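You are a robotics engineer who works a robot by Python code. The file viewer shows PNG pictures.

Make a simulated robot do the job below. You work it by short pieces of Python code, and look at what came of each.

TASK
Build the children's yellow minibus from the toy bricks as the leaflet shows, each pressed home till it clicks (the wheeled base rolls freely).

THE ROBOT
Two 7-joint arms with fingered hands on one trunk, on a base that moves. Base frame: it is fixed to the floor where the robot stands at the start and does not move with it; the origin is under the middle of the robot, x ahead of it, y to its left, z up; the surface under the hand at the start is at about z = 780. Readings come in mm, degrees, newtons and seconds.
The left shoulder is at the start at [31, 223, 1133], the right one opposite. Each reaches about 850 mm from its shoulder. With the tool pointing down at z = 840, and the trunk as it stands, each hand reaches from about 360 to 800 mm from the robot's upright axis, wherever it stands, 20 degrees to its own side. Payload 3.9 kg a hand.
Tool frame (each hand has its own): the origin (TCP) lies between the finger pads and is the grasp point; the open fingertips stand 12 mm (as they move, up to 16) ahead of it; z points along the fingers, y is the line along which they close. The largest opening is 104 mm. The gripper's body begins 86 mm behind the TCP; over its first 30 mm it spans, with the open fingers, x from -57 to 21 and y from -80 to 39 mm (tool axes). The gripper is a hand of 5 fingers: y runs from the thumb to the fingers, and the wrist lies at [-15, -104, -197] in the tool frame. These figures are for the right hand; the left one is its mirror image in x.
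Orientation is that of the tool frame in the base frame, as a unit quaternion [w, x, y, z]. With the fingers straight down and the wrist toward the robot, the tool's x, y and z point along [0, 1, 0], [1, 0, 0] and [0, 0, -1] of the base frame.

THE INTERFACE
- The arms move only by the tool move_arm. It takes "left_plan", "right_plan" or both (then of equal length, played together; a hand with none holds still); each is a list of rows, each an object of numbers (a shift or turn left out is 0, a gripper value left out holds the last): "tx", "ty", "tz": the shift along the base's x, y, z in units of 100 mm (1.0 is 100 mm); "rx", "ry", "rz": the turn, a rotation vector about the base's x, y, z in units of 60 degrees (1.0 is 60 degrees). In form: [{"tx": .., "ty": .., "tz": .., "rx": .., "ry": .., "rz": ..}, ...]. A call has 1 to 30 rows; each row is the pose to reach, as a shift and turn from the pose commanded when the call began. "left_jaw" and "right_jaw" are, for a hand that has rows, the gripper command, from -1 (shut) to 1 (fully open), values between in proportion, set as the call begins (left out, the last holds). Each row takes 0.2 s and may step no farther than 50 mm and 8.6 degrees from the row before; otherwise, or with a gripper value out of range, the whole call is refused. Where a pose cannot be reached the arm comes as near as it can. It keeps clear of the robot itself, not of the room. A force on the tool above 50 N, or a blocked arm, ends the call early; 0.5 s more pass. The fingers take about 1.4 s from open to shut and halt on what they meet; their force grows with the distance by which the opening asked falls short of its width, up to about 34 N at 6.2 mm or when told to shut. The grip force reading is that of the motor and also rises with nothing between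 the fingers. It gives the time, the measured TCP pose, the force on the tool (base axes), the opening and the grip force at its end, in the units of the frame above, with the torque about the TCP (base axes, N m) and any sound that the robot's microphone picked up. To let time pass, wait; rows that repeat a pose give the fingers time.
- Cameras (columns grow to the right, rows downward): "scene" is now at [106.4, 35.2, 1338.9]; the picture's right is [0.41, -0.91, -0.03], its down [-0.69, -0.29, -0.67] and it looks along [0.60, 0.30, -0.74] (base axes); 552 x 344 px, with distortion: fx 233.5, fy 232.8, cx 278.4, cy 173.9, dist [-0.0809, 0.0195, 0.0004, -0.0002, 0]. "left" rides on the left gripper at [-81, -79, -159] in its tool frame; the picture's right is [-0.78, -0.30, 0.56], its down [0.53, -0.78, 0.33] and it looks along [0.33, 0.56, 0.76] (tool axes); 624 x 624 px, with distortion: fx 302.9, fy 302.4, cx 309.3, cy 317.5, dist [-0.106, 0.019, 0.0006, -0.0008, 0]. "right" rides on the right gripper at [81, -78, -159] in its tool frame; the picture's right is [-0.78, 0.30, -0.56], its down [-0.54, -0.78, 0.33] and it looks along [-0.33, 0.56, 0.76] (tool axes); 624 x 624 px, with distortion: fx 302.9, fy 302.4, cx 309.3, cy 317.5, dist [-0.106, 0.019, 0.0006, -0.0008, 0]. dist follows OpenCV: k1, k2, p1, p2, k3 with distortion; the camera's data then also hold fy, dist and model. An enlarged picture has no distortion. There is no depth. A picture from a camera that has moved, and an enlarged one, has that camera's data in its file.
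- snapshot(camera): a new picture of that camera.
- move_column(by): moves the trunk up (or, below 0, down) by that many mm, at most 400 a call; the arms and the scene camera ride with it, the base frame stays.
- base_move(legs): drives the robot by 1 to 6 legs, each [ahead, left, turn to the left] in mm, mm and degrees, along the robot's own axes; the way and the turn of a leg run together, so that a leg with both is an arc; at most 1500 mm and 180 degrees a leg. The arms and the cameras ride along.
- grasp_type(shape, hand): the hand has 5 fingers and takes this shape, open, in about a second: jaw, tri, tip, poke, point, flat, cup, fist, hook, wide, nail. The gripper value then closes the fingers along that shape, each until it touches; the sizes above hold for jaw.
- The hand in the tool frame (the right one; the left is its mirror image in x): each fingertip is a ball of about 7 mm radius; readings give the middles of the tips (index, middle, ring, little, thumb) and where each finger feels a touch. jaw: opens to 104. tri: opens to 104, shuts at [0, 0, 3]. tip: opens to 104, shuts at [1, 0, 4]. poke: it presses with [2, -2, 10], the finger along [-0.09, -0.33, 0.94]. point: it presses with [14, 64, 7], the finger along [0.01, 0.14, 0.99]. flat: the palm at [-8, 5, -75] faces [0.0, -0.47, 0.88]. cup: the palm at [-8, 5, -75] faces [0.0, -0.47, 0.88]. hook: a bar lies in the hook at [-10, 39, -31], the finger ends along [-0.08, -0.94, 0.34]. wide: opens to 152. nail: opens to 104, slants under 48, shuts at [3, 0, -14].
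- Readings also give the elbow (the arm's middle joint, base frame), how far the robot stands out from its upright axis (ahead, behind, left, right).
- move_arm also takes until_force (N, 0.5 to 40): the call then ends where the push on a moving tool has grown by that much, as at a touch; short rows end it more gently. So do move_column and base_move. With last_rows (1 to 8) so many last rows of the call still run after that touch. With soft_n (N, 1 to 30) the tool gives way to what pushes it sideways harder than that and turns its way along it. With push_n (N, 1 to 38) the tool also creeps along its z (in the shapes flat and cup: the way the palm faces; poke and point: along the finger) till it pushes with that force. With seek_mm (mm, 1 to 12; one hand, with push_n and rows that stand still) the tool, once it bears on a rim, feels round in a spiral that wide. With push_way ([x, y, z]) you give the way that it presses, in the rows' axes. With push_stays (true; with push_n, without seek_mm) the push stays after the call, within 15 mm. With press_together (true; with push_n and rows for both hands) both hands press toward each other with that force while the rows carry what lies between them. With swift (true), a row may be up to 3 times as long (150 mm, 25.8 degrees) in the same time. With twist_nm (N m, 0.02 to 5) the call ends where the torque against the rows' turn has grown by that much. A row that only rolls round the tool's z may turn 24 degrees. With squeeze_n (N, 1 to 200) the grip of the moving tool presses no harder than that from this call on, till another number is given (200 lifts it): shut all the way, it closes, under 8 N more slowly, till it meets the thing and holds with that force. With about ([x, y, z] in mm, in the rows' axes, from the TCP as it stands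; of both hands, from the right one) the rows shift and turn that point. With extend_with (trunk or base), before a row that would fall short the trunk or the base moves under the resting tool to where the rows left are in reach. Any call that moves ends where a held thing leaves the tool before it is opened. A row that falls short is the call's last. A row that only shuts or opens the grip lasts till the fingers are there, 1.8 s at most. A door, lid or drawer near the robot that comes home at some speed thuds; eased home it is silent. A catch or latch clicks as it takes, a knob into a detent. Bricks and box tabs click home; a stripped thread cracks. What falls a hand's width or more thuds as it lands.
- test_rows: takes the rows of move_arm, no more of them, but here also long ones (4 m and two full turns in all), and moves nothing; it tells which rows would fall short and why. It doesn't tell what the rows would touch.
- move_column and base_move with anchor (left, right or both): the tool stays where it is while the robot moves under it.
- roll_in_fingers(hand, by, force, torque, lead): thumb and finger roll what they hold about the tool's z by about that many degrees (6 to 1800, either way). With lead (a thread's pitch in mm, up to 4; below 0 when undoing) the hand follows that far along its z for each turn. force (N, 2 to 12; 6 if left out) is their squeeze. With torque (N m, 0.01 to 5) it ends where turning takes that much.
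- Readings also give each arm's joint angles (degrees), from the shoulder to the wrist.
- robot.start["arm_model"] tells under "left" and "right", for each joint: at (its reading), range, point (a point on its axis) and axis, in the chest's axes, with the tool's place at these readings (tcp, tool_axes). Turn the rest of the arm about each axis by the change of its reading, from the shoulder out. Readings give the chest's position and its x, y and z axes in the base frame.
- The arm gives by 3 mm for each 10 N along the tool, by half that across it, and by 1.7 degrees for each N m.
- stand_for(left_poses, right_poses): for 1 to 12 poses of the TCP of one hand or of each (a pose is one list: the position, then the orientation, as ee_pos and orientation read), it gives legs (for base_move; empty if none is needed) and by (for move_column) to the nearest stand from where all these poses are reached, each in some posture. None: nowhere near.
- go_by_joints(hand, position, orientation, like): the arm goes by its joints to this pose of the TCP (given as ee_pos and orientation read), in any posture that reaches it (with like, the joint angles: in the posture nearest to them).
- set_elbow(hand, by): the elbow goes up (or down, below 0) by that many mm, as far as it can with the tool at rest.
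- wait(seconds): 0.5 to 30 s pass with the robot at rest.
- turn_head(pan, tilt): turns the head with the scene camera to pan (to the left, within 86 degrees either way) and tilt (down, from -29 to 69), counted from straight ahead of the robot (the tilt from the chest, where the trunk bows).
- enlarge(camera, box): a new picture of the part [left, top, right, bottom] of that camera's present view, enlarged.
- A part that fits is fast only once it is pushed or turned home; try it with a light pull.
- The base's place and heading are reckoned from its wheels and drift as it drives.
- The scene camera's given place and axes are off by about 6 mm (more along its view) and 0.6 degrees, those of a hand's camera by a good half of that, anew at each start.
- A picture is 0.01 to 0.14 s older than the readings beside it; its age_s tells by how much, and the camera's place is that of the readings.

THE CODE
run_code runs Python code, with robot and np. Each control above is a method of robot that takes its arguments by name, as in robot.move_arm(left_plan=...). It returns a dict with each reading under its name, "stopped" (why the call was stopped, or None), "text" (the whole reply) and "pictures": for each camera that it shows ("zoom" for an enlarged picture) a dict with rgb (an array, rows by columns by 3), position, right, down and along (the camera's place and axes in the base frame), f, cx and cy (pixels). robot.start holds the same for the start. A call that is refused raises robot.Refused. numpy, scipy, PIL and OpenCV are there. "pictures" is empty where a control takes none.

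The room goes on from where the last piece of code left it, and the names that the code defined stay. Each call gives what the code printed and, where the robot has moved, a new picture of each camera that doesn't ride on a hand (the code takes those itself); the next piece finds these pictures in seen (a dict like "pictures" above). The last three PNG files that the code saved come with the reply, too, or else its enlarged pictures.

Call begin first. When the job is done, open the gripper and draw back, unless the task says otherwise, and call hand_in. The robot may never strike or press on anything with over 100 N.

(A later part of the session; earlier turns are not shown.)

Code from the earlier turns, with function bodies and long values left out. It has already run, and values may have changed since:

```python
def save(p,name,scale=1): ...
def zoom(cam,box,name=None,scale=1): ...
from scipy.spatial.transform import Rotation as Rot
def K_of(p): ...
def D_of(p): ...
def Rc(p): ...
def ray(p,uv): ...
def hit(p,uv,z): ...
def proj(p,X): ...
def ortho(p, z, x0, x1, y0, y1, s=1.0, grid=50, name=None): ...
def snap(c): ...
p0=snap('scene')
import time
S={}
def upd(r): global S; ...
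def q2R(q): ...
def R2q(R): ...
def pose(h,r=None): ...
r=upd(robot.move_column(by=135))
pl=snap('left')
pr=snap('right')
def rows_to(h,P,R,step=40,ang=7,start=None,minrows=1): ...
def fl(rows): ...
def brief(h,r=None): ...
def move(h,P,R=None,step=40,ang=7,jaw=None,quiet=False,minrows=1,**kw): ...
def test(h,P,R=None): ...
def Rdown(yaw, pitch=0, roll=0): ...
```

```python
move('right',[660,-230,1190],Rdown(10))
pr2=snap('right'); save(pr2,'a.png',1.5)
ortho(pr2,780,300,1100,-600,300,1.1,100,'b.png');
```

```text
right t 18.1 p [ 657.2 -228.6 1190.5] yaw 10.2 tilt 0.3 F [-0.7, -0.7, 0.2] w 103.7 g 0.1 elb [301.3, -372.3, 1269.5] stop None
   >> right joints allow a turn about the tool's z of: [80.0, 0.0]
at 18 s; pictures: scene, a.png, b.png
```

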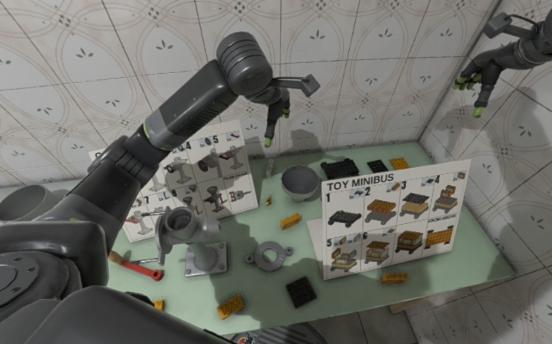

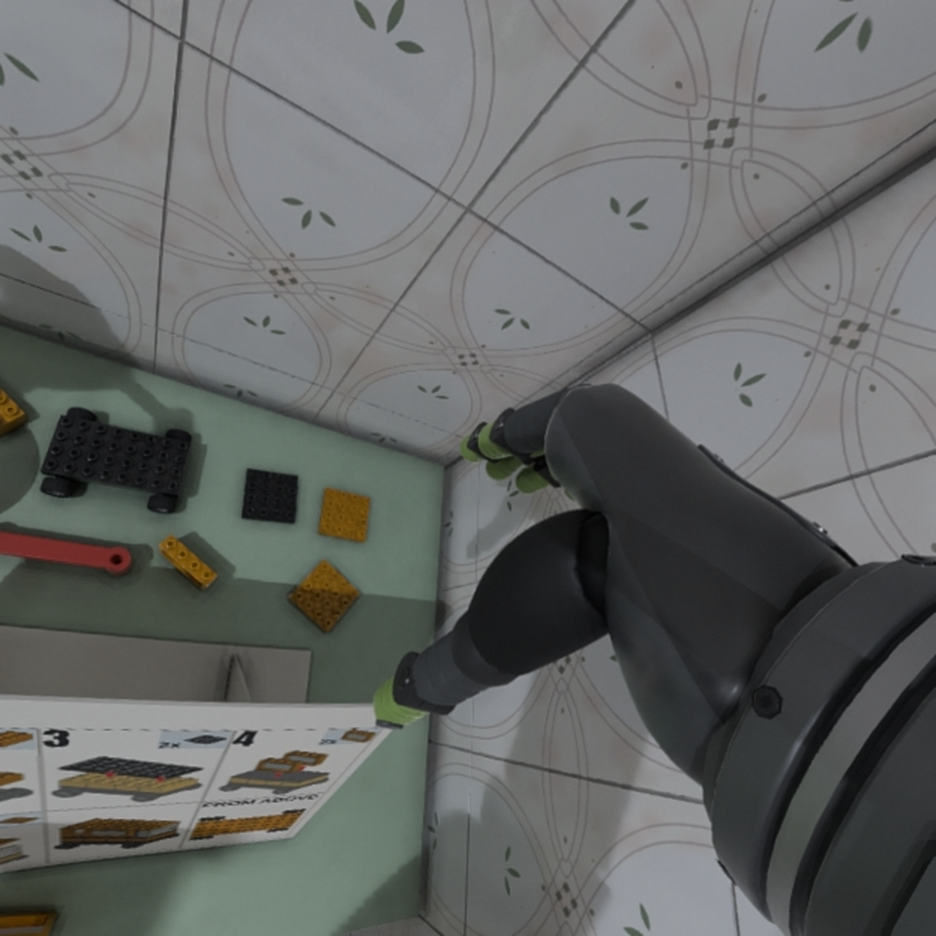

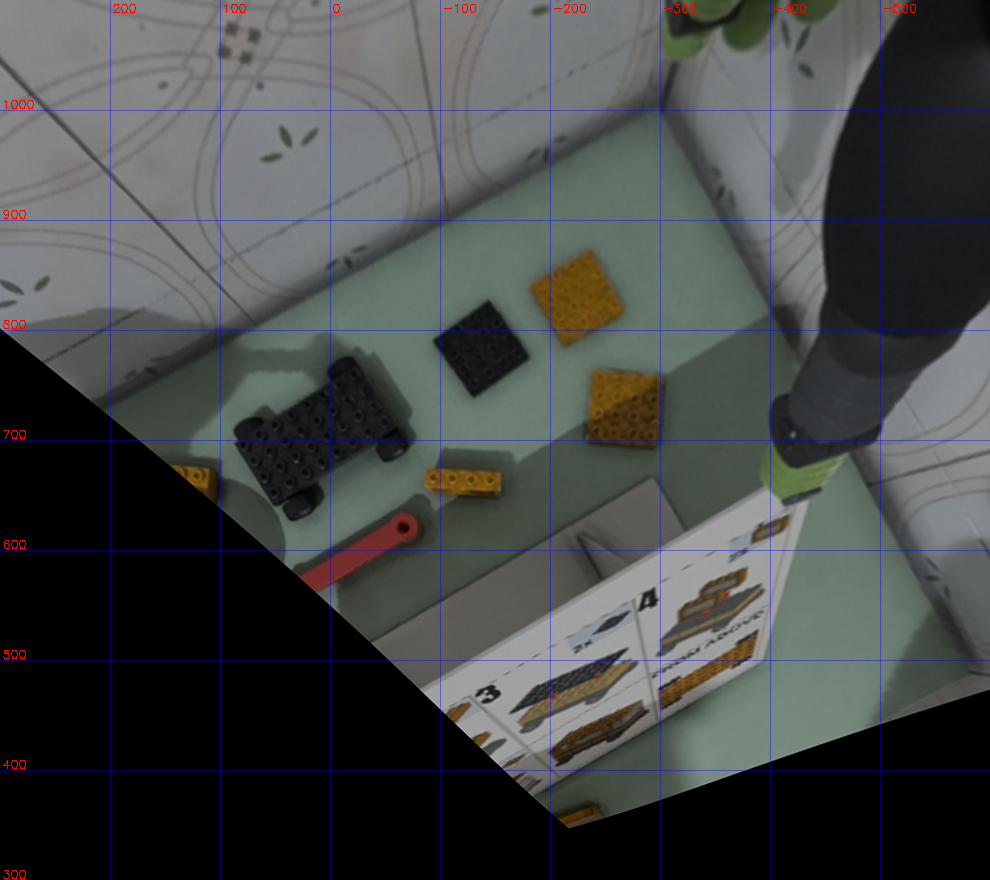

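```python
move('left',[480,200,1200],Rdown(10))
test('left',[330,480,1200],Rdown(50))
move('left',[330,480,1200],Rdown(50))
pl2=snap('left'); save(pl2,'a.png',1.5)
ortho(pl2,780,-200,800,0,1000,1.0,100,'b.png');
```

```text
left t 19.9 p [ 480.5  198.2 1201.9] yaw 9.8 tilt 0.2 F [-0.2, 1.0, -0.8] w 103.5 g 0.0 elb [264.7, 422.2, 1231.6] stop None
   >> left joints allow a turn about the tool's z of: [190.0, -130.0]
every row is in reach
left fingertips at the last pose, as now bent (base frame): [[370.0, 522.0, 1196.0], [358.0, 534.0, 1195.0], [346.0, 546.0, 1199.0], [332.0, 553.0, 1218.0], [291.0, 436.0, 1197.0]]
left t 22.2 p [ 329.7  482.7 1201.6] yaw 50.2 tilt 0.3 F [0.5, -0.8, -0.1] w 103.5 g 0.1 elb [3.0, 549.1, 1286.8] stop None
   >> left joints allow a turn about the tool's z of: [150.0, -10.0]
at 22 s; pictures: scene, a.png, b.png
```

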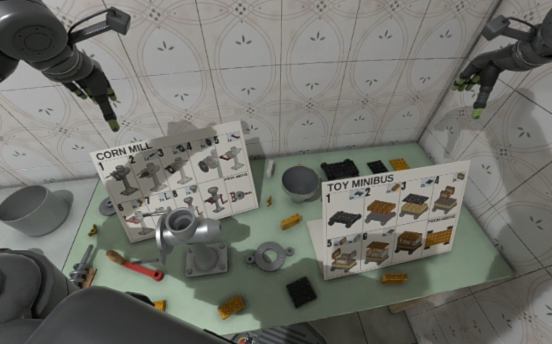

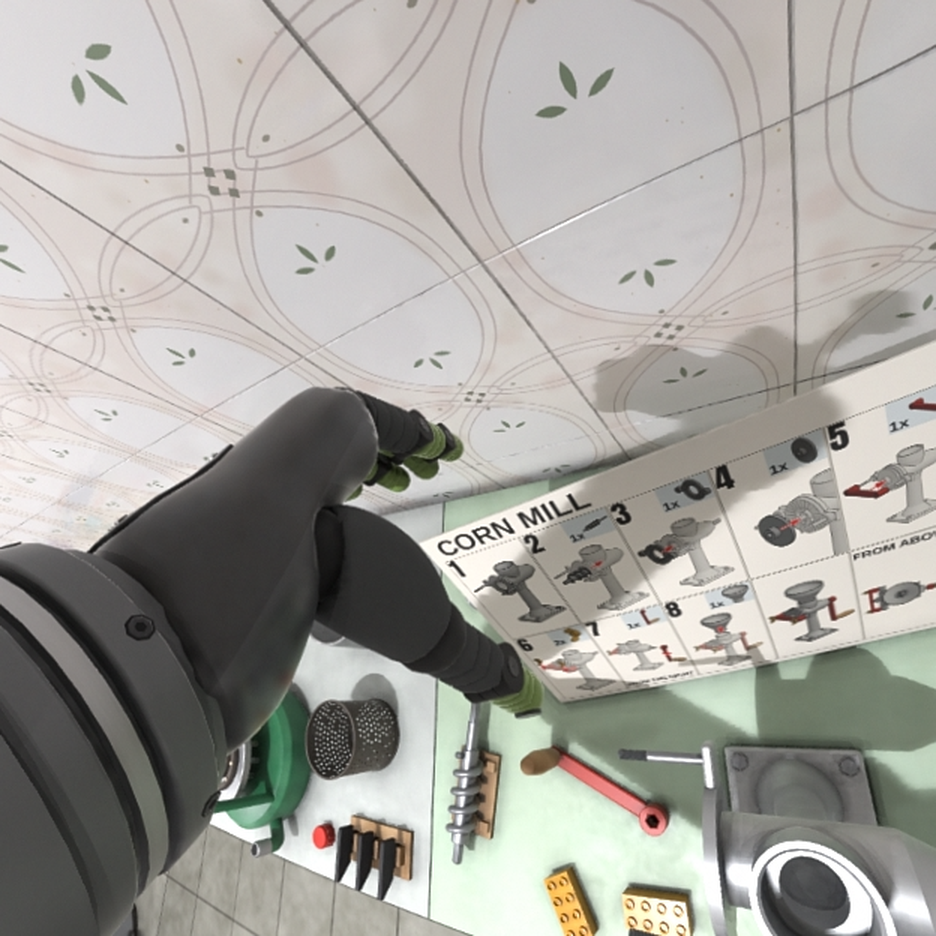

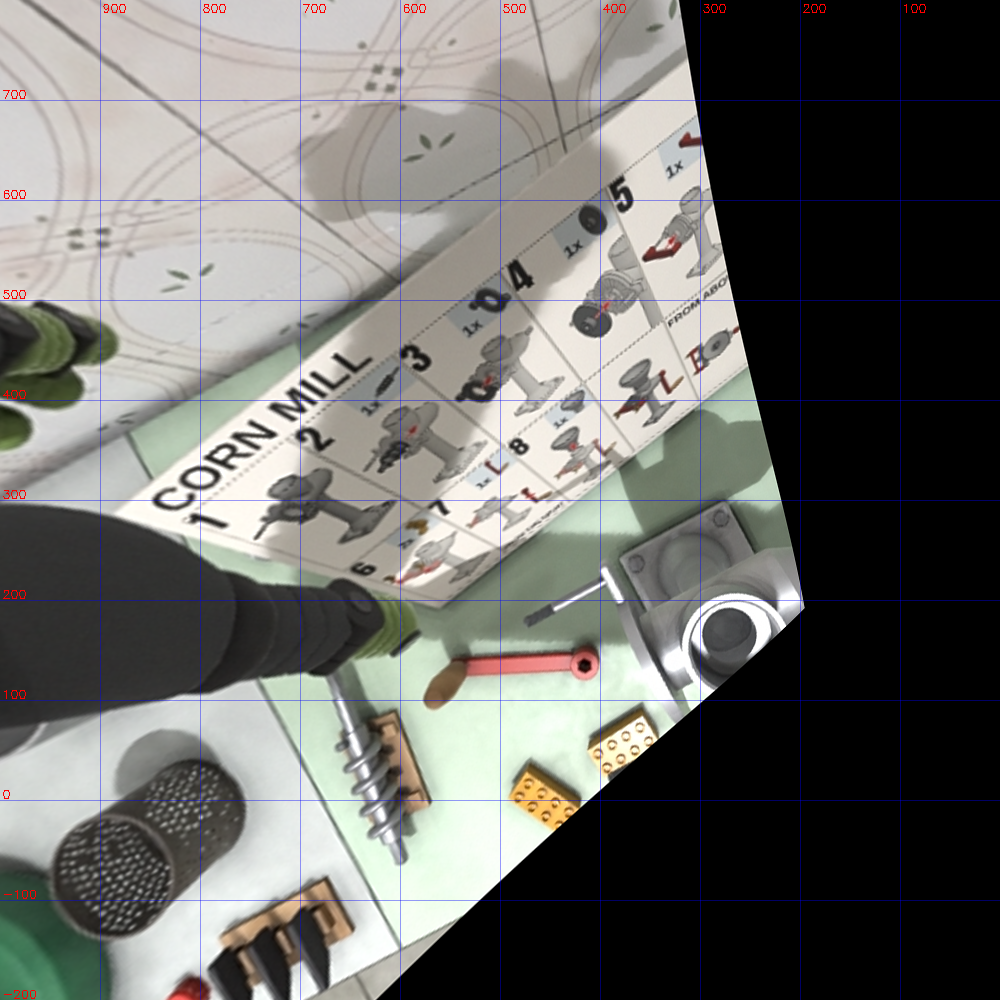

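```python
ps_hi=snap('scene'); save(ps_hi,'a.png',2.5)
ps0=robot.start['pictures']['scene']; save(ps0,'b.png',2.5)
print(ps_hi['position'],ps0['position'])
```

```text
[  68.    28.9 1477.4] [ 106.4   35.2 1338.9]
at 22 s; pictures: a.png, b.png
```

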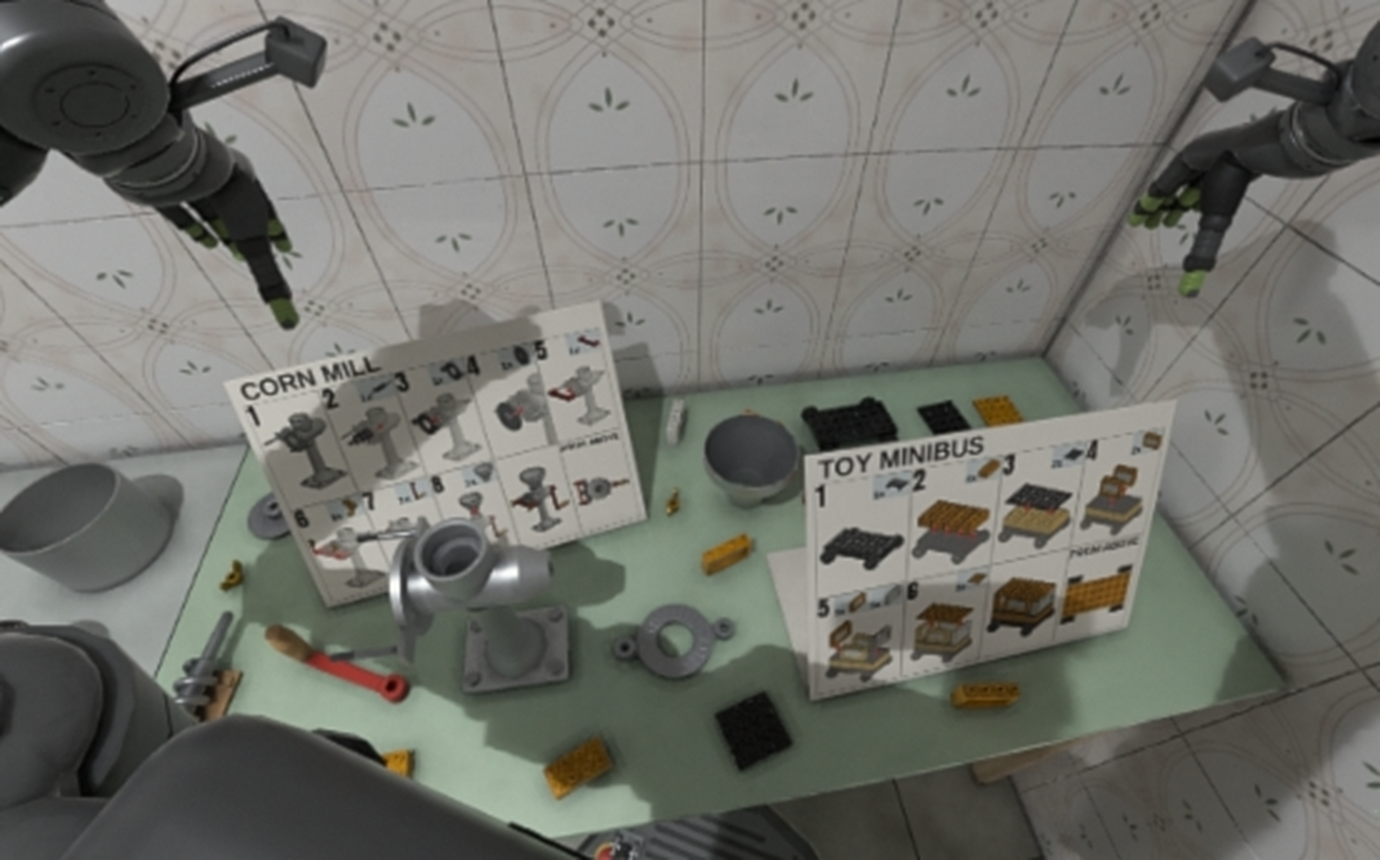

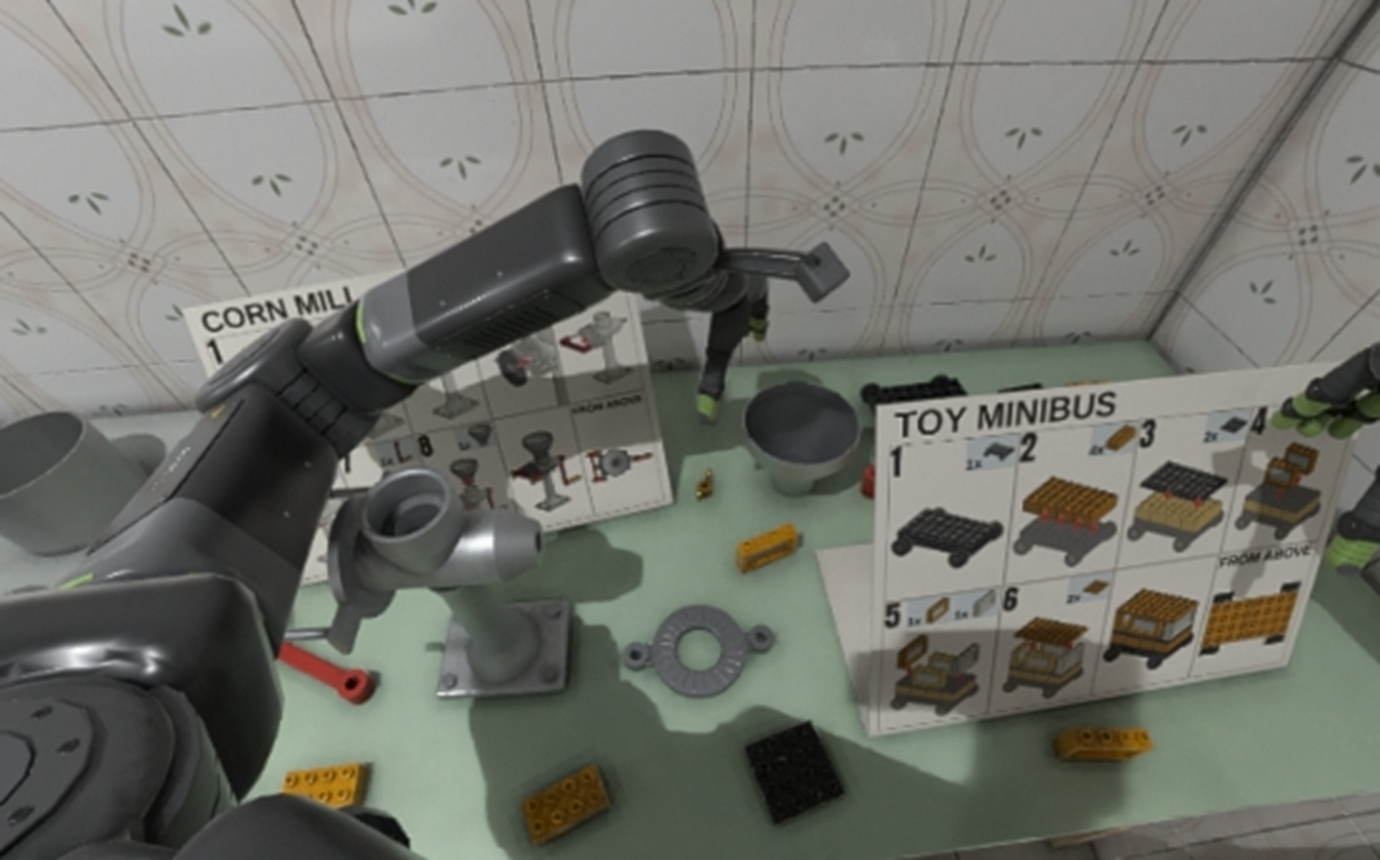

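```python
def tri(obs):
    A=np.zeros((3,3)); b=np.zeros(3); L=[]
    for p,uv in obs:
        d=ray(p,uv)[0]; o=np.array(p['position'],float); M=np.eye(3)-np.outer(d,d); A+=M; b+=M@o; L.append((M,o))
    X=np.linalg.solve(A,b); return X,[round(float(np.linalg.norm(M@(X-o))),1) for M,o in L]
TH=28.7
RT=Rot.from_euler('z',TH,degrees=True).as_matrix()
def toT(X): return np.array(X,float)@RT
def frT(X): return np.array(X,float)@RT.T
def sc(u,v,s): return [(u+.5)/s-.5,(v+.5)/s-.5]
F={
'leafTL':[(ps_hi,sc(805,455,2.5)),(ps0,sc(876,404,2.5)),(p0,sc(500,193,2))],
'leafTR':[(ps_hi,sc(1176,401,2.5)),(pr2,sc(400,706,1.5)),(pr,sc(490,465,1.5))],
'leafBL':[(ps_hi,sc(812,700,2.5)),(ps0,sc(868,737,2.5))],
'leafBR':[(ps_hi,sc(1128,627,2.5)),(ps0,sc(1287,667,2.5)),(pr2,sc(294,836,1.5))],
'cornTL':[(ps_hi,sc(224,381,2.5)),(ps0,sc(183,308,2.5)),(pl2,sc(420,543,1.5))],
'cornBR':[(ps_hi,sc(648,519,2.5)),(ps0,sc(673,504,2.5)),(pl,sc(622,681,1.5))],
'milltop':[(ps_hi,sc(452,549,2.5)),(ps0,sc(406,504,2.5)),(pl2,sc(820,905,1.5))],
'millnose':[(ps_hi,sc(549,570,2.5)),(ps0,sc(538,545,2.5))],
'funnel':[(ps_hi,sc(751,448,2.5)),(ps0,sc(801,423,2.5)),(pl,sc(669,528,1.5))],
'corner':[(ps_hi,sc(1043,356,2.5)),(pr2,sc(444,466,1.5)),(pl,sc(757,111,1.5)),(pr,sc(458,358,1.5))],
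'bolt':[(pl2,sc(620,754,1.5)),(ps_hi,sc(357,537,2.5))],
}
for k,o in F.items():
    X,e=tri(o); print(k,X,toT(X),e)
print('funnel rim',toT(hit(pl,[sc(594,525,1.5),sc(746,528,1.5),sc(668,456,1.5),sc(670,601,1.5)],tri(F['funnel'])[0][2])))
print('cornBL',toT(hit(ps_hi,sc(328,606,2.5),780)), 'cornTR',toT(hit(ps_hi,sc(601,301,2.5),tri(F['cornTL'])[0][2])))
print('edge',toT(hit(ps_hi,[sc(1287,685,2.5),sc(560,835,2.5),sc(680,395,2.5),sc(250,447,2.5)],780)))
```

```text
leafTL [ 408.47   47.07 1058.72] [ 380.89 -154.87 1058.72] [0.5, 1.6, 1.2]
leafTR [ 622.07 -303.81 1049.23] [ 399.75 -565.22 1049.23] [6.5, 1.5, 5.9]
leafBL [291.8  -32.37 770.07] [ 240.41 -168.52  770.07] [0.7, 0.7]
leafBR [ 500.83 -392.96  784.87] [ 250.59 -585.2   784.87] [0.7, 1.2, 0.6]
cornTL [ 304.04  656.54 1048.93] [ 581.97  429.87 1048.93] [6.1, 5.4, 11.5]
cornBR [451.63 237.79 776.76] [510.34  -8.31 776.76] [2.6, 2.2, 4.8]
milltop [ 229.34  312.29 1026.8 ] [ 351.14  163.78 1026.8 ] [3.6, 4.2, 7.8]
millnose [269.79 259.35 945.95] [361.19  97.93 945.95] [0.1, 0.1]
funnel [530.24 118.46 891.66] [ 521.99 -150.73  891.66] [4.7, 3.0, 5.9]
corner [ 996.13 -296.76  787.33] [ 731.24 -738.67  787.33] [2.1, 1.0, 2.7, 0.3]
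bolt [226.32 443.23 972.55] [411.36 280.09 972.55] [6.6, 6.6]
funnel rim [[ 575.51 -127.07  891.66]
 [ 471.8  -184.23  891.66]
 [ 552.53 -209.44  891.66]
 [ 489.43 -107.76  891.66]]
cornBL [438.42 416.89 780.  ] cornTR [ 652.86   19.09 1048.93]
edge [[ 149.73 -744.85  780.  ]
 [ 147.32  121.42  780.  ]
 [ 740.66  -82.32  780.  ]
 [ 735.09  613.76  780.  ]]
at 22 s; pictures: none, as the robot has not moved
```

```python
from scipy.optimize import least_squares, minimize
AM=robot.start['arm_model']
def rotm(a,th):
    x,y,z=a; c=np.cos(th); s=np.sin(th); C=1-c
    return np.array([[c+x*x*C,x*y*C-z*s,x*z*C+y*s],[y*x*C+z*s,c+y*y*C,y*z*C-x*s],[z*x*C-y*s,z*y*C+x*s,c+z*z*C]])
AMn={h:dict(at=np.array(AM[h]['at']),pt=np.array(AM[h]['point']),ax=np.array(AM[h]['axis'])/np.linalg.norm(AM[h]['axis'],axis=1)[:,None],tcp=np.array(AM[h]['tcp']),ta=np.array(AM[h]['tool_axes']).T,rg=np.array(AM[h]['range'])) for h in AM}
def chest(r=None):
    r=r or S; return np.array(r['chest position'],float),np.array(r['chest axes'],float).T
def fk(h,q,ch):
    m=AMn[h]; R=ch[1].copy(); t=ch[0].copy(); pts=[]; axs=[]
    for i in range(7):
        pts.append(R@m['pt'][i]+t); axs.append(R@m['ax'][i])
        Ri=rotm(m['ax'][i],np.radians(q[i]-m['at'][i]))
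        t=t+R@(m['pt'][i]-Ri@m['pt'][i]); R=R@Ri
    return R@m['tcp']+t,R@m['ta'],np.array(pts),np.array(axs)
for h in ['left','right']:
    P,R,pts,axs=fk(h,S[h+'_joint angles'],chest()); print(P,S[h+'_ee_pos'],pts[3],S[h+'_elbow'],np.degrees(Rot.from_matrix(R@pose(h)[1].T).magnitude()), R.T@(pts[5]-P),R.T@axs[6])
def hand_spheres(h,P,R,half=52):
    sx=1 if h=='right' else -1
    L=[([-15,-75,-168],42),([-15,-52,-143],42),([-5,-25,-110],36),([-30,-25,-110],34),([0,5,-88],26),([-33,5,-88],26),
       ([81,-78,-162],30),([50,-75,-160],18),([25,-72,-160],18),
       ([0,-42,-70],24),([0,-0.5*half-28,-38],15),([0,-half-7,0],10),([0,-0.8*half-14,-18],12)]
    for x in (6,-11,-28,-43):
        dz=-19 if x==-43 else 0
        L+=[([x,half+7,3+dz],8),([x,0.7*half+22,-22+dz/2],11),([x,0.4*half+30,-50],13)]
    C=np.array([l[0] for l in L],float); C[:,0]*=sx
    return C@R.T+P,np.array([l[1] for l in L],float)
def arm_spheres(h,q,ch,half=52,hand=True):
    P,R,pts,axs=fk(h,q,ch); sh,el,wr=pts[1],pts[3],pts[5]
    C=[sh+(el-sh)*t for t in np.linspace(0,1,7)]+[el+(wr-el)*t for t in np.linspace(0.12,0.88,8)]+[wr+axs[5]*20,wr-axs[5]*20]
    r=[75,70,62,58,58,58,62]+[52,50,48,48,46,46,44,44]+[52,52]
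    names=['upper']*6+['elbow']+['fore']*8+['wrist']*2
    C=np.array(C); r=np.array(r,float)
    if hand:
        C2,r2=hand_spheres(h,P,R,half); C=np.r_[C,C2]; r=np.r_[r,r2]; names+=['hand']*6+['cam']*3+['thumb']*4+['finger']*12
    return C,r,names
def d_seg(X,a,b):
    a=np.array(a,float); b=np.array(b,float); t=np.clip((X-a)@(b-a)/((b-a)@(b-a)),0,1); return np.linalg.norm(X-a-t[:,None]*(b-a),axis=1)
def d_quad(X,o,a,b):
    o=np.array(o,float); u=np.array(a)-o; v=np.array(b)-o; v=v-u*(u@v)/(u@u)
    s=np.clip((X-o)@u/(u@u),0,1); t=np.clip((X-o)@v/(v@v),0,1)
    return np.linalg.norm(X-o-s[:,None]*u-t[:,None]*v,axis=1)
def d_cyl(X,c,r,z0,z1):
    dr=np.linalg.norm(X[:,:2]-c,axis=1)-r; dz=np.maximum(X[:,2]-z1,z0-X[:,2])
    return np.where((dr<0)&(dz<0),np.maximum(dr,dz),np.hypot(np.maximum(dr,0),np.maximum(dz,0)))
OFF=np.zeros(3)
def room(Xb):
    X=toT(Xb)-OFF
    return {'wall':730-X[:,0],'rwall':X[:,1]+742,
     'leaf':d_quad(X,[243,-158,780],[252,-588,780],[385,-155,1060])-3,
     'rib':np.minimum(d_seg(X,[415,-215,780],[330,-215,950]),d_seg(X,[425,-530,780],[335,-530,950]))-3,
     'corn':d_quad(X,[510,-12,780],[438,417,780],[653,12,1055])-3,
     'mill':np.minimum.reduce([d_cyl(X,[352,165],42,900,1030),d_seg(X,[352,165,780],[352,165,950])-35,d_seg(X,[358,115,950],[352,200,950])-35,d_seg(X,[290,228,950],[420,228,950])-15,d_seg(X,[352,220,915],[352,220,985])-25,d_seg(X,[290,228,950],[290,305,950])-8,d_seg(X,[415,228,950],[415,305,950])-8]),
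     'funnel':np.minimum(d_cyl(X,[523,-153],62,850,893),d_cyl(X,[523,-153],45,780,850)),
     'redbar':d_seg(X,[494,-240,792],[510,-360,792])-16}
def clear(h,q=None,ch=None,half=52,top=3,pr=True):
    q=S[h+'_joint angles'] if q is None else q; ch=ch or chest()
    C,r,nm=arm_spheres(h,q,ch,half); out=[]
    for k,d in room(C).items():
        i=np.argmin(d-r); out.append((round(float(d[i]-r[i])),k,nm[i]))
    out.sort()
    if pr: print('  clear',h,out[:top])
    return out
def ik(h,P,R,q0,ch,elbow=None,we=0.002):
    m=AMn[h]; q0=np.clip(np.array(q0,float),m['rg'][:,0]+3.1,m['rg'][:,1]-3.1)
    def f(q):
        p,r,pts,_=fk(h,q,ch)
        e=np.r_[p-P,Rot.from_matrix(r@R.T).as_rotvec()*200,(q-q0)*(0.01 if elbow is None else 0.0005)]
        if elbow is not None: e=np.r_[e,(pts[3]-elbow)*we*10]
        return e
    s=least_squares(f,q0,bounds=(m['rg'][:,0]+3,m['rg'][:,1]-3),max_nfev=60)
    return s.x,np.linalg.norm(s.fun[:6])
clear('left');clear('right');
```

```text
[ 327.5   482.93 1202.66] [329.7, 482.7, 1201.6] [   2.99  552.88 1288.43] [3.0, 549.1, 1286.8] 0.1337702599674258 [  15.03 -104.38 -197.29] [-0.  -0.6 -0.8]
[ 655.97 -227.71 1191.5 ] [658.2, -229.3, 1190.9] [ 301.31 -371.62 1269.99] [302.9, -375.0, 1269.6] 0.07170960253691451 [ -14.93 -104.41 -197.26] [-0.   0.6  0.8]
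  clear left [(137, 'corn', 'finger'), (143, 'wall', 'finger'), (187, 'mill', 'thumb')]
  clear right [(120, 'leaf', 'thumb'), (157, 'rwall', 'finger'), (196, 'wall', 'finger')]
at 22 s; pictures: none, as the robot has not moved
```

```python
def chest_for(n,l,hd,col):
    # col: 0 top .. 1 start height ; hd in table frame
    c=np.array([-25+19*col,0,1271-137*col]); tilt=4.2*col
    Rb=Rot.from_euler('z',hd+TH,degrees=True).as_matrix()
    return frT([n,l,0])+Rb@c, Rb@Rot.from_euler('y',tilt,degrees=True).as_matrix()
def postures(h,P,R,ch,half=45,q0=None,sw=(0,20,40,60,80,100)):
    sx=1 if h=='right' else -1
    wr=P+R@np.array([-15*sx,-104.4,-197.3]); sh=ch[0]+ch[1]@AMn[h]['pt'][1]
    D=np.linalg.norm(wr-sh)
    if D>622: return []
    u=(wr-sh)/D; up=np.array([0,0,1.])-u*u[2]; up/=np.linalg.norm(up); out=np.cross(u,up)*sx
    a=(328**2-303**2+D*D)/(2*D); rr=np.sqrt(max(328**2-a*a,1)); res=[]
    q=np.array(q0 if q0 is not None else AMn[h]['at'])
    for s in sw[::-1]:
        el=sh+u*a+rr*(np.cos(np.radians(s))*up+np.sin(np.radians(s))*out)
        qq,e=ik(h,P,R,q,ch,elbow=el)
        if e<2:
            q=qq; c=clear(h,qq,ch,half,pr=False); res.append((c[0][0],s,c[:2],np.round(qq),round(D)))
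    return res
def show(h,n,l,z,yaw,stands,half=45,pitch=0):
    P=frT([n,l,z]); R=Rdown(yaw+TH,pitch)
    for st in stands:
        res=postures(h,P,R,chest_for(*st),half)
        print(h,st,[(r[1],r[0],r[2][0][1:]) for r in res], max(res,key=lambda r:r[0])[3:] if res else None)
t=time.time()
print('car'); show('left',618,-338,805,0,[(0,-150,-30,0),(0,-150,-30,1),(0,-250,-30,0.5),(0,-150,-50,0.5),(0,-50,-50,1)])
print('Y1'); show('left',621,-593,790,-90,[(0,-300,-50,0),(0,-300,-50,1),(0,-200,-60,0.5),(0,-200,-50,1)])
show('left',621,-593,790,0,[(0,-300,-60,0),(0,-300,-60,1),(30,-350,-50,0.5)])
show('right',621,-593,790,0,[(0,-300,0,1),(30,-300,20,0.5),(50,-350,20,0)])
print('Y2'); show('left',510,-585,790,-122,[(0,-300,-50,0),(0,-300,-50,1),(0,-200,-60,0.5),(0,-200,-50,1)])
show('left',510,-585,790,-32,[(0,-300,-50,0),(0,-300,-50,1),(0,-200,-60,0.5),(0,-200,-50,1)])
print(time.time()-t)
```

```text
car
left (0, -150, -30, 0) [(100, -1, ('leaf', 'fore')), (80, 16, ('leaf', 'fore')), (60, 28, ('leaf', 'fore')), (40, 33, ('leaf', 'fore')), (20, 33, ('leaf', 'fore')), (0, 32, ('leaf', 'fore'))] (array([  81.,    2., -144.,   46.,   73.,  -42.,  104.]), 595)
left (0, -150, -30, 1) [(100, 34, ('redbar', 'thumb')), (80, 34, ('redbar', 'thumb')), (60, 34, ('redbar', 'thumb')), (40, 34, ('redbar', 'thumb')), (20, 34, ('redbar', 'thumb')), (0, 34, ('redbar', 'thumb'))] (array([ 75.,  22., -83.,  74.,  36., -81.,  86.]), 528)
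left (0, -250, -30, 0.5) [(100, 26, ('leaf', 'fore')), (80, 34, ('redbar', 'thumb')), (60, 34, ('redbar', 'thumb')), (40, 34, ('redbar', 'thumb')), (20, 34, ('redbar', 'thumb')), (0, 34, ('redbar', 'thumb'))] (array([  77.,   35., -104.,   82.,   40.,  -66.,   98.]), 501)
left (0, -150, -50, 0.5) [(100, 34, ('redbar', 'thumb')), (80, 34, ('redbar', 'thumb')), (60, 34, ('redbar', 'thumb')), (40, 34, ('redbar', 'thumb')), (20, 34, ('redbar', 'thumb')), (0, 34, ('redbar', 'thumb'))] (array([ 55.,  47., -71.,  87.,  28., -81.,  94.]), 486)
left (0, -50, -50, 1) [(100, 34, ('redbar', 'thumb')), (80, 34, ('redbar', 'thumb')), (60, 34, ('redbar', 'thumb')), (40, 34, ('redbar', 'thumb')), (20, 34, ('redbar', 'thumb')), (0, 34, ('redbar', 'thumb'))] (array([ 73.,  35., -78.,  75.,  36., -86.,  92.]), 523)
Y1
left (0, -300, -50, 0) [] None
left (0, -300, -50, 1) [(100, -48, ('leaf', 'upper')), (80, -19, ('leaf', 'upper')), (60, 10, ('leaf', 'upper')), (40, 27, ('leaf', 'upper')), (20, 27, ('leaf', 'upper')), (0, 27, ('leaf', 'upper'))] (array([ 102.,   36., -141.,   63.,  161.,  -26.,  -58.]), 559)
left (0, -200, -60, 0.5) [(100, -3, ('leaf', 'upper')), (80, 14, ('leaf', 'upper')), (60, 29, ('leaf', 'upper')), (40, 32, ('wall', 'wrist')), (20, 32, ('wall', 'wrist')), (0, 32, ('wall', 'wrist'))] (array([  81.,   31., -128.,   35.,  161.,  -32.,  -60.]), 614)
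left (0, -200, -50, 1) [(100, -41, ('leaf', 'upper')), (80, -30, ('leaf', 'upper')), (60, -18, ('leaf', 'upper')), (40, -11, ('leaf', 'upper')), (20, -11, ('leaf', 'upper')), (0, -11, ('leaf', 'upper'))] (array([  90.,   18., -132.,   29.,  161.,  -40.,  -56.]), 620)
left (0, -300, -60, 0) [(100, 15, ('leaf', 'upper')), (80, 38, ('rwall', 'cam')), (60, 38, ('rwall', 'cam')), (40, 38, ('rwall', 'cam')), (20, 38, ('rwall', 'cam')), (0, 38, ('rwall', 'cam'))] (array([ 63.,  37., -96.,  59.,  40., -64., 106.]), 569)
left (0, -300, -60, 1) [(100, -36, ('leaf', 'upper')), (80, -8, ('leaf', 'upper')), (60, 22, ('leaf', 'upper')), (40, 38, ('rwall', 'cam')), (20, 38, ('rwall', 'cam')), (0, 38, ('rwall', 'cam'))] (array([ 109.,   38., -144.,   84.,   67.,  -59.,  120.]), 496)
left (30, -350, -50, 0.5) [(100, -10, ('leaf', 'upper')), (80, 30, ('leaf', 'upper')), (60, 38, ('rwall', 'cam')), (40, 38, ('rwall', 'cam')), (20, 38, ('rwall', 'cam')), (0, 38, ('rwall', 'cam'))] (array([  88.,   32., -126.,   79.,   53.,  -64.,  119.]), 512)
right (0, -300, 0, 1) [(100, -65, ('rwall', 'elbow')), (80, -68, ('rwall', 'elbow')), (60, -50, ('rwall', 'elbow')), (40, -23, ('rwall', 'elbow')), (20, -23, ('rwall', 'elbow')), (0, -23, ('rwall', 'elbow'))] (array([ 108.,   35., -144.,   79., -113.,   22., -111.]), 512)
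right (30, -300, 20, 0.5) [(100, -81, ('rwall', 'elbow')), (80, -90, ('rwall', 'elbow')), (60, -74, ('rwall', 'elbow')), (40, -61, ('rwall', 'elbow')), (20, -60, ('rwall', 'elbow')), (0, -60, ('rwall', 'elbow'))] (array([ 101.,   69., -144.,   95., -150.,   29.,  -86.]), 457)
right (50, -350, 20, 0) [(100, -102, ('rwall', 'elbow')), (80, -108, ('rwall', 'elbow')), (60, -90, ('rwall', 'elbow')), (40, -81, ('rwall', 'elbow')), (20, -79, ('rwall', 'elbow')), (0, -78, ('rwall', 'elbow'))] (array([  76.,   61., -127.,   89., -161.,   34.,  -74.]), 476)
Y2
left (0, -300, -50, 0) [(100, 12, ('leaf', 'elbow')), (80, 44, ('leaf', 'elbow')), (60, 69, ('leaf', 'upper')), (40, 73, ('leaf', 'fore')), (20, 73, ('leaf', 'fore')), (0, 73, ('leaf', 'fore'))] (array([  73.,   28., -124.,   47.,  161.,  -39.,  -93.]), 595)
left (0, -300, -50, 1) [(100, -49, ('leaf', 'upper')), (80, -16, ('leaf', 'upper')), (60, 18, ('leaf', 'upper')), (40, 34, ('leaf', 'upper')), (20, 34, ('leaf', 'upper')), (0, 34, ('leaf', 'upper'))] (array([ 104.,   37., -138.,   75.,  161.,  -34.,  -81.]), 524)
left (0, -200, -60, 0.5) [(100, -7, ('leaf', 'upper')), (80, 19, ('leaf', 'upper')), (60, 43, ('leaf', 'upper')), (40, 50, ('leaf', 'upper')), (20, 50, ('leaf', 'upper')), (0, 50, ('leaf', 'upper'))] (array([  85.,   33., -128.,   52.,  161.,  -38.,  -83.]), 585)
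left (0, -200, -50, 1) [(100, -50, ('leaf', 'upper')), (80, -27, ('leaf', 'upper')), (60, -3, ('leaf', 'upper')), (40, 5, ('leaf', 'upper')), (20, 5, ('leaf', 'upper')), (0, 5, ('leaf', 'upper'))] (array([  95.,   21., -130.,   49.,  161.,  -45.,  -78.]), 591)
left (0, -300, -50, 0) [(100, 1, ('leaf', 'fore')), (80, 5, ('leaf', 'wrist')), (60, 3, ('leaf', 'fore')), (40, -1, ('leaf', 'fore')), (20, -1, ('leaf', 'fore')), (0, -1, ('leaf', 'fore'))] (array([  65.,   32., -105.,   78.,   29.,  -55.,   96.]), 516)
left (0, -300, -50, 1) [(100, -51, ('leaf', 'upper')), (80, -13, ('leaf', 'upper')), (60, 7, ('leaf', 'wrist')), (40, 8, ('leaf', 'fore')), (20, 7, ('leaf', 'fore')), (0, 7, ('leaf', 'fore'))] (array([ 111.,   27., -144.,  100.,   50.,  -48.,  116.]), 436)
left (0, -200, -60, 0.5) [(100, -14, ('leaf', 'upper')), (80, 5, ('leaf', 'wrist')), (60, 7, ('leaf', 'wrist')), (40, -1, ('leaf', 'fore')), (20, -1, ('leaf', 'fore')), (0, -1, ('leaf', 'fore'))] (array([  88.,   31., -126.,   79.,   48.,  -52.,  105.]), 513)
left (0, -200, -50, 1) [(100, -54, ('leaf', 'upper')), (80, -20, ('leaf', 'upper')), (60, 5, ('leaf', 'wrist')), (40, -7, ('leaf', 'fore')), (20, -8, ('leaf', 'fore')), (0, -8, ('leaf', 'fore'))] (array([  98.,   20., -125.,   77.,   58.,  -54.,   96.]), 517)
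7.075061798095703
at 22 s; pictures: none, as the robot has not moved
```

```python
r=upd(robot.turn_head(pan=-85,tilt=45)); pa=snap('scene'); save(pa,'a.png',2)
r=upd(robot.turn_head(pan=86,tilt=45)); pb=snap('scene'); save(pb,'b.png',2)
r=upd(robot.turn_head(pan=-20,tilt=69)); pc=snap('scene'); save(pc,'c.png',2)
```

```text
at 30 s; pictures: scene, a.png, b.png, c.png
```

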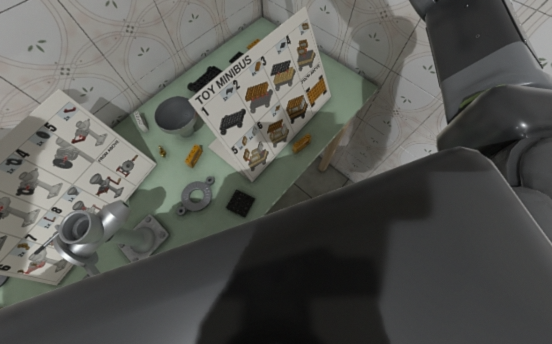

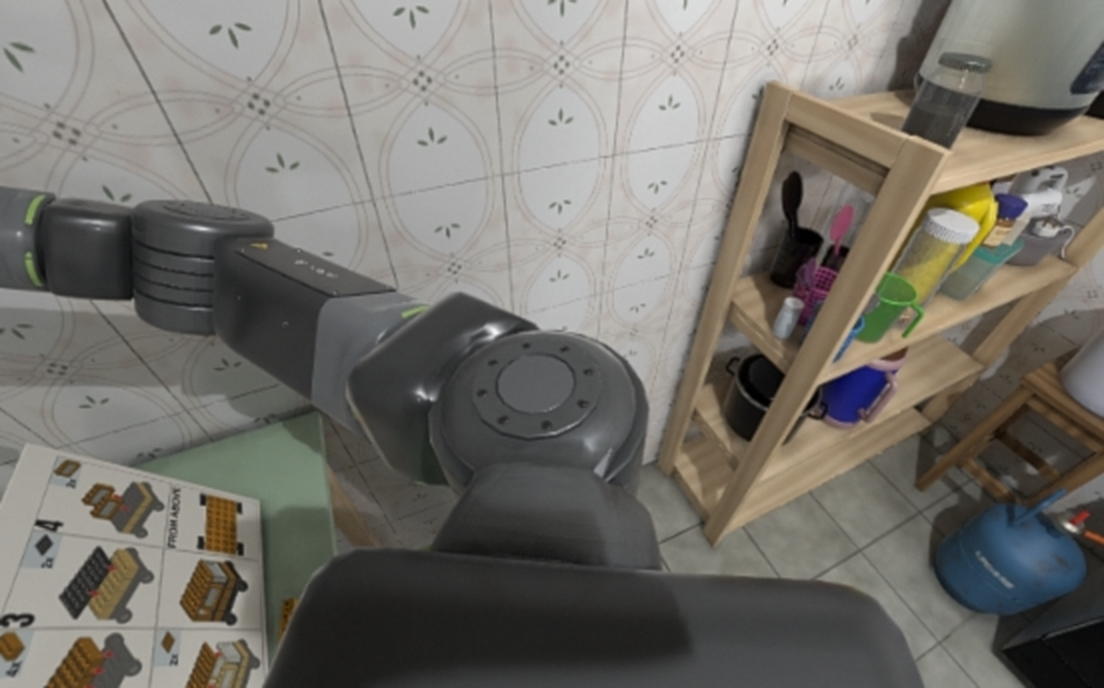

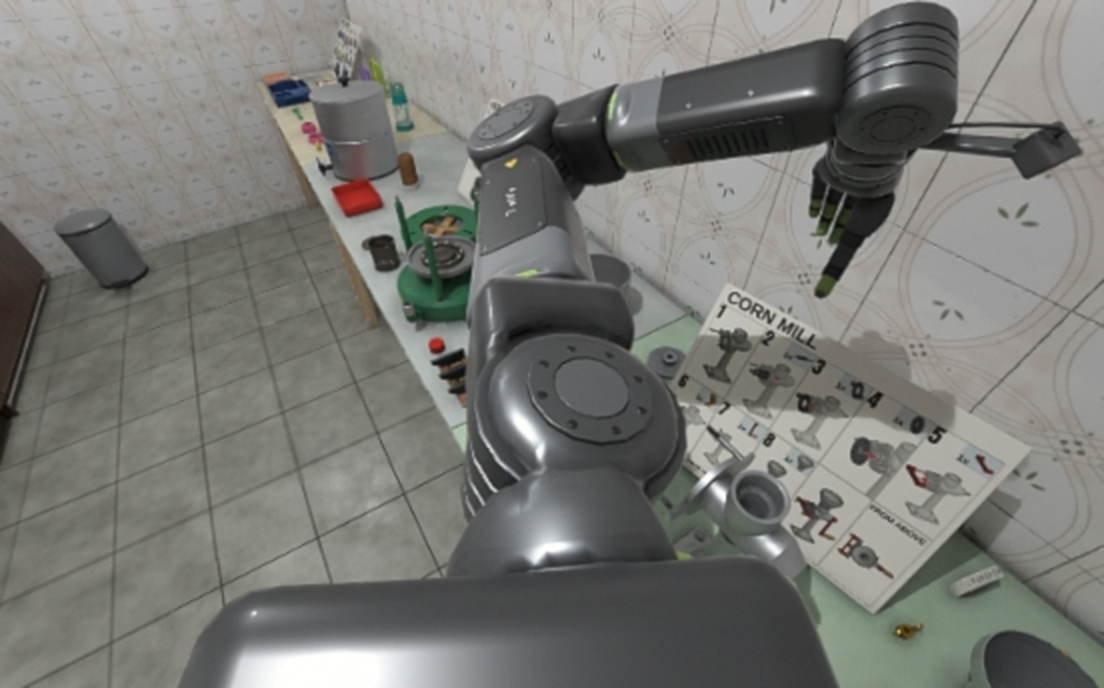

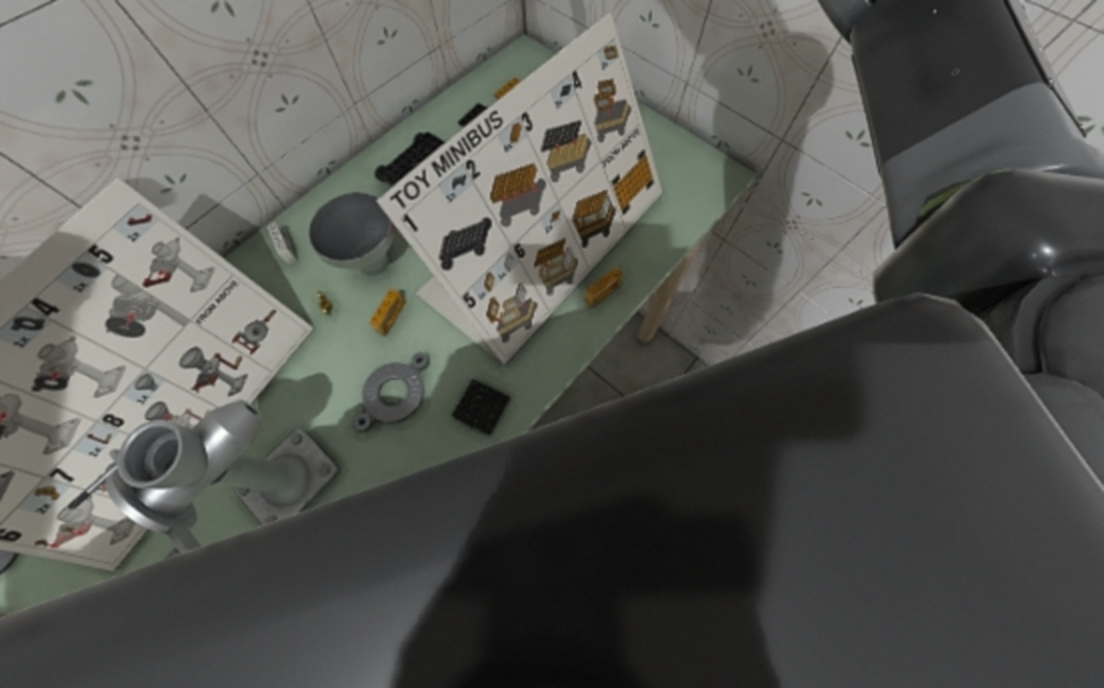

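```python
for nm,p,uv in [('shelf1',pa,(714,545)),('shelf2',pa,(662,475)),('stool',pa,(920,492)),('gas',pa,(960,590)),('black',pa,(995,650)),('cab',pb,(12,420)),('bin',pb,(125,288)),('leg',pc,(645,342)),('leg2',pb,(372,328))]:
    print(nm,toT(hit(p,sc(*uv,2),0)))
```

```text
shelf1 [-742.51 -412.49    0.  ]
shelf2 [-725.97 -699.85    0.  ]
stool [-1539.52  -247.2      0.  ]
gas [-1359.6     38.88     0.  ]
black [-1299.17   191.17     0.  ]
cab [-1312.65  2207.69    -0.  ]
bin [-925.36 3031.58    0.  ]
leg [ 196.58 -676.84    0.  ]
leg2 [ 171.36 1921.97    0.  ]
at 30 s; pictures: none, as the robot has not moved
```

```python
def rob():
    x,y,hd=S['robot x, y, heading']; return np.array([x,y,0.]),hd
def robT():
    p,hd=rob(); return np.r_[toT(p)[:2],hd-TH]
def r2b(X):
    p,hd=rob(); return p+Rot.from_euler('z',hd,degrees=True).as_matrix()@np.array(X,float)
def drive_to(n,l,hd,order='tm'):
    p,h0=rob(); d=frT([n,l,0])-p; dh=hd+TH-h0; legs=[]
    def loc(h): return Rot.from_euler('z',-h,degrees=True).as_matrix()@d
    if order=='tm':
        if abs(dh)>0.5: legs.append([0,0,dh]); v=loc(h0+dh)
        else: v=loc(h0)
        if np.linalg.norm(d)>2: legs.append([v[0],v[1],0])
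    else:
        v=loc(h0)
        if np.linalg.norm(d)>2: legs.append([v[0],v[1],0])
        if abs(dh)>0.5: legs.append([0,0,dh])
    legs=[[float(x) for x in l_] for l_ in legs]
    r=upd(robot.base_move(legs=legs)); print('drive',np.round(legs,1).tolist(),'->',robT(),'stop',r['stopped'],'out',r['stands out']); return r
robot.turn_head(pan=0,tilt=50)
move('right',[430,-230,1190],Rdown(0)); clear('right')
move('left',[430,260,1190],Rdown(0)); clear('left')
drive_to(-230,0,0,'mt')
clear('left');clear('right');
```

```text
right t 33.2 p [ 431.8 -229.2 1190.4] yaw -0.3 tilt 0.3 F [-0.2, -0.4, -0.5] w 103.7 g 0.1 elb [203.0, -489.0, 1253.2] stop None
   >> right joints allow a turn about the tool's z of: [310.0, -40.0]
  clear right [(136, 'leaf', 'finger'), (157, 'rwall', 'elbow'), (240, 'rib', 'finger')]
left t 35.4 p [ 430.1  260.4 1188.2] yaw -0.2 tilt 0.2 F [0.0, 0.9, 0.0] w 103.5 g 0.0 elb [172.5, 507.5, 1262.7] stop None
   >> left joints allow a turn about the tool's z of: [210.0, -140.0]
  clear left [(146, 'corn', 'finger'), (147, 'wall', 'finger'), (182, 'mill', 'thumb')]
drive [[-200.2, -109.5, 0.0], [0.0, 0.0, 28.7]] -> [-226.8    -2.15    0.2 ] stop None out [508.0, 300.0, 582.0, 562.0]
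  clear left [(168, 'mill', 'finger'), (351, 'corn', 'finger'), (432, 'leaf', 'finger')]
  clear right [(166, 'leaf', 'finger'), (191, 'rwall', 'elbow'), (236, 'rib', 'finger')]
at 39 s; pictures: scene
```

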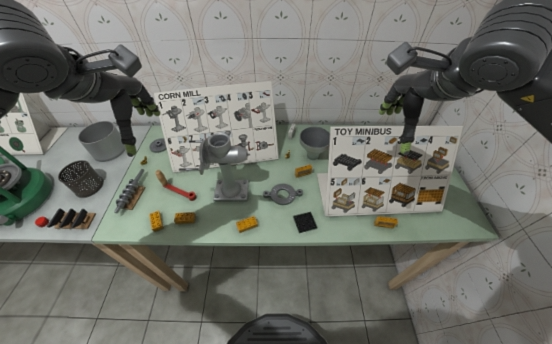

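```python
def mvT(h,n,l,z,yaw=0,pitch=0,roll=0,**kw):
    r=move(h,frT([n,l,z]),Rdown(yaw+TH,pitch,roll),**kw); return r
def briefT(h): 
    p,R=pose(h); return toT(p)
def brief(h,r=None):
    r=r or S
    p,R=pose(h,r)
    yaw=np.degrees(np.arctan2(R[1,1],R[0,1]))-TH; tilt=np.degrees(np.arccos(min(1,-R[2,2])))
    c=clear(h,r[h+'_joint angles'],chest(r),half=r[h+'_grip_width']/2,pr=False)
    print(h,'t',r['time_s'],'T',toT(p),'yaw %.1f tilt %.1f'%(yaw,tilt),'F',toT(r[h+'_force']),'w',r[h+'_grip_width'],'g',r[h+'_gripper_force'],'clr',c[0],'stop',r['stopped'])
    extra=[l for l in r['text'].split('\n') if not any(l.startswith(k) for k in robot.start.keys()) and 'joints allow' not in l]
    if extra: print('   >>',' | '.join(extra))
mvT('left',170,200,1190)
mvT('right',170,-280,1190)
r=upd(robot.move_column(by=-135)); brief('left'); brief('right')
r=upd(robot.grasp_type(shape='tri',hand='left')); brief('left'); print(r['left_fingertips'])
mvT('left',170,140,900)
p=snap('left'); save(p,'a.png',1.5)
```

```text
left t 39.5 T [ 169.53  200.75 1191.5 ] yaw -0.0 tilt 0.3 F [ 0.53 -0.06  0.7 ] w 103.5 g 0.1 clr (174, 'mill', 'finger') stop None
right t 41.2 T [ 168.26 -277.61 1191.4 ] yaw -0.0 tilt 0.1 F [-0.08  0.27 -0.4 ] w 103.7 g 0.1 clr (155, 'rwall', 'elbow') stop None
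left t 43.4 T [ 168.72  199.48 1056.5 ] yaw -0.3 tilt 0.1 F [ 0.01  0.22 -0.7 ] w 103.5 g 0.0 clr (82, 'mill', 'finger') stop None
right t 43.4 T [ 167.33 -277.21 1056.9 ] yaw 0.2 tilt 0.3 F [ 0.21  0.8  -0.1 ] w 103.7 g 0.1 clr (131, 'leaf', 'finger') stop None
left t 44.3 T [ 169.42  200.13 1056.7 ] yaw -0.3 tilt 0.2 F [0.66 1.   1.1 ] w 102.0 g 0.1 clr (83, 'mill', 'finger') stop None
[[-7.6, 57.9, 3.1], [8.6, 58.9, 3.6], [25.0, -6.0, -52.6], [37.0, -9.1, -56.7], [0.4, -58.9, 2.2]]
left t 46.6 T [170.36 141.24 897.3 ] yaw 0.4 tilt 0.3 F [-0.5  -0.29 -0.7 ] w 102.0 g 0.0 clr (53, 'mill', 'finger') stop None
at 47 s; pictures: scene, a.png
```

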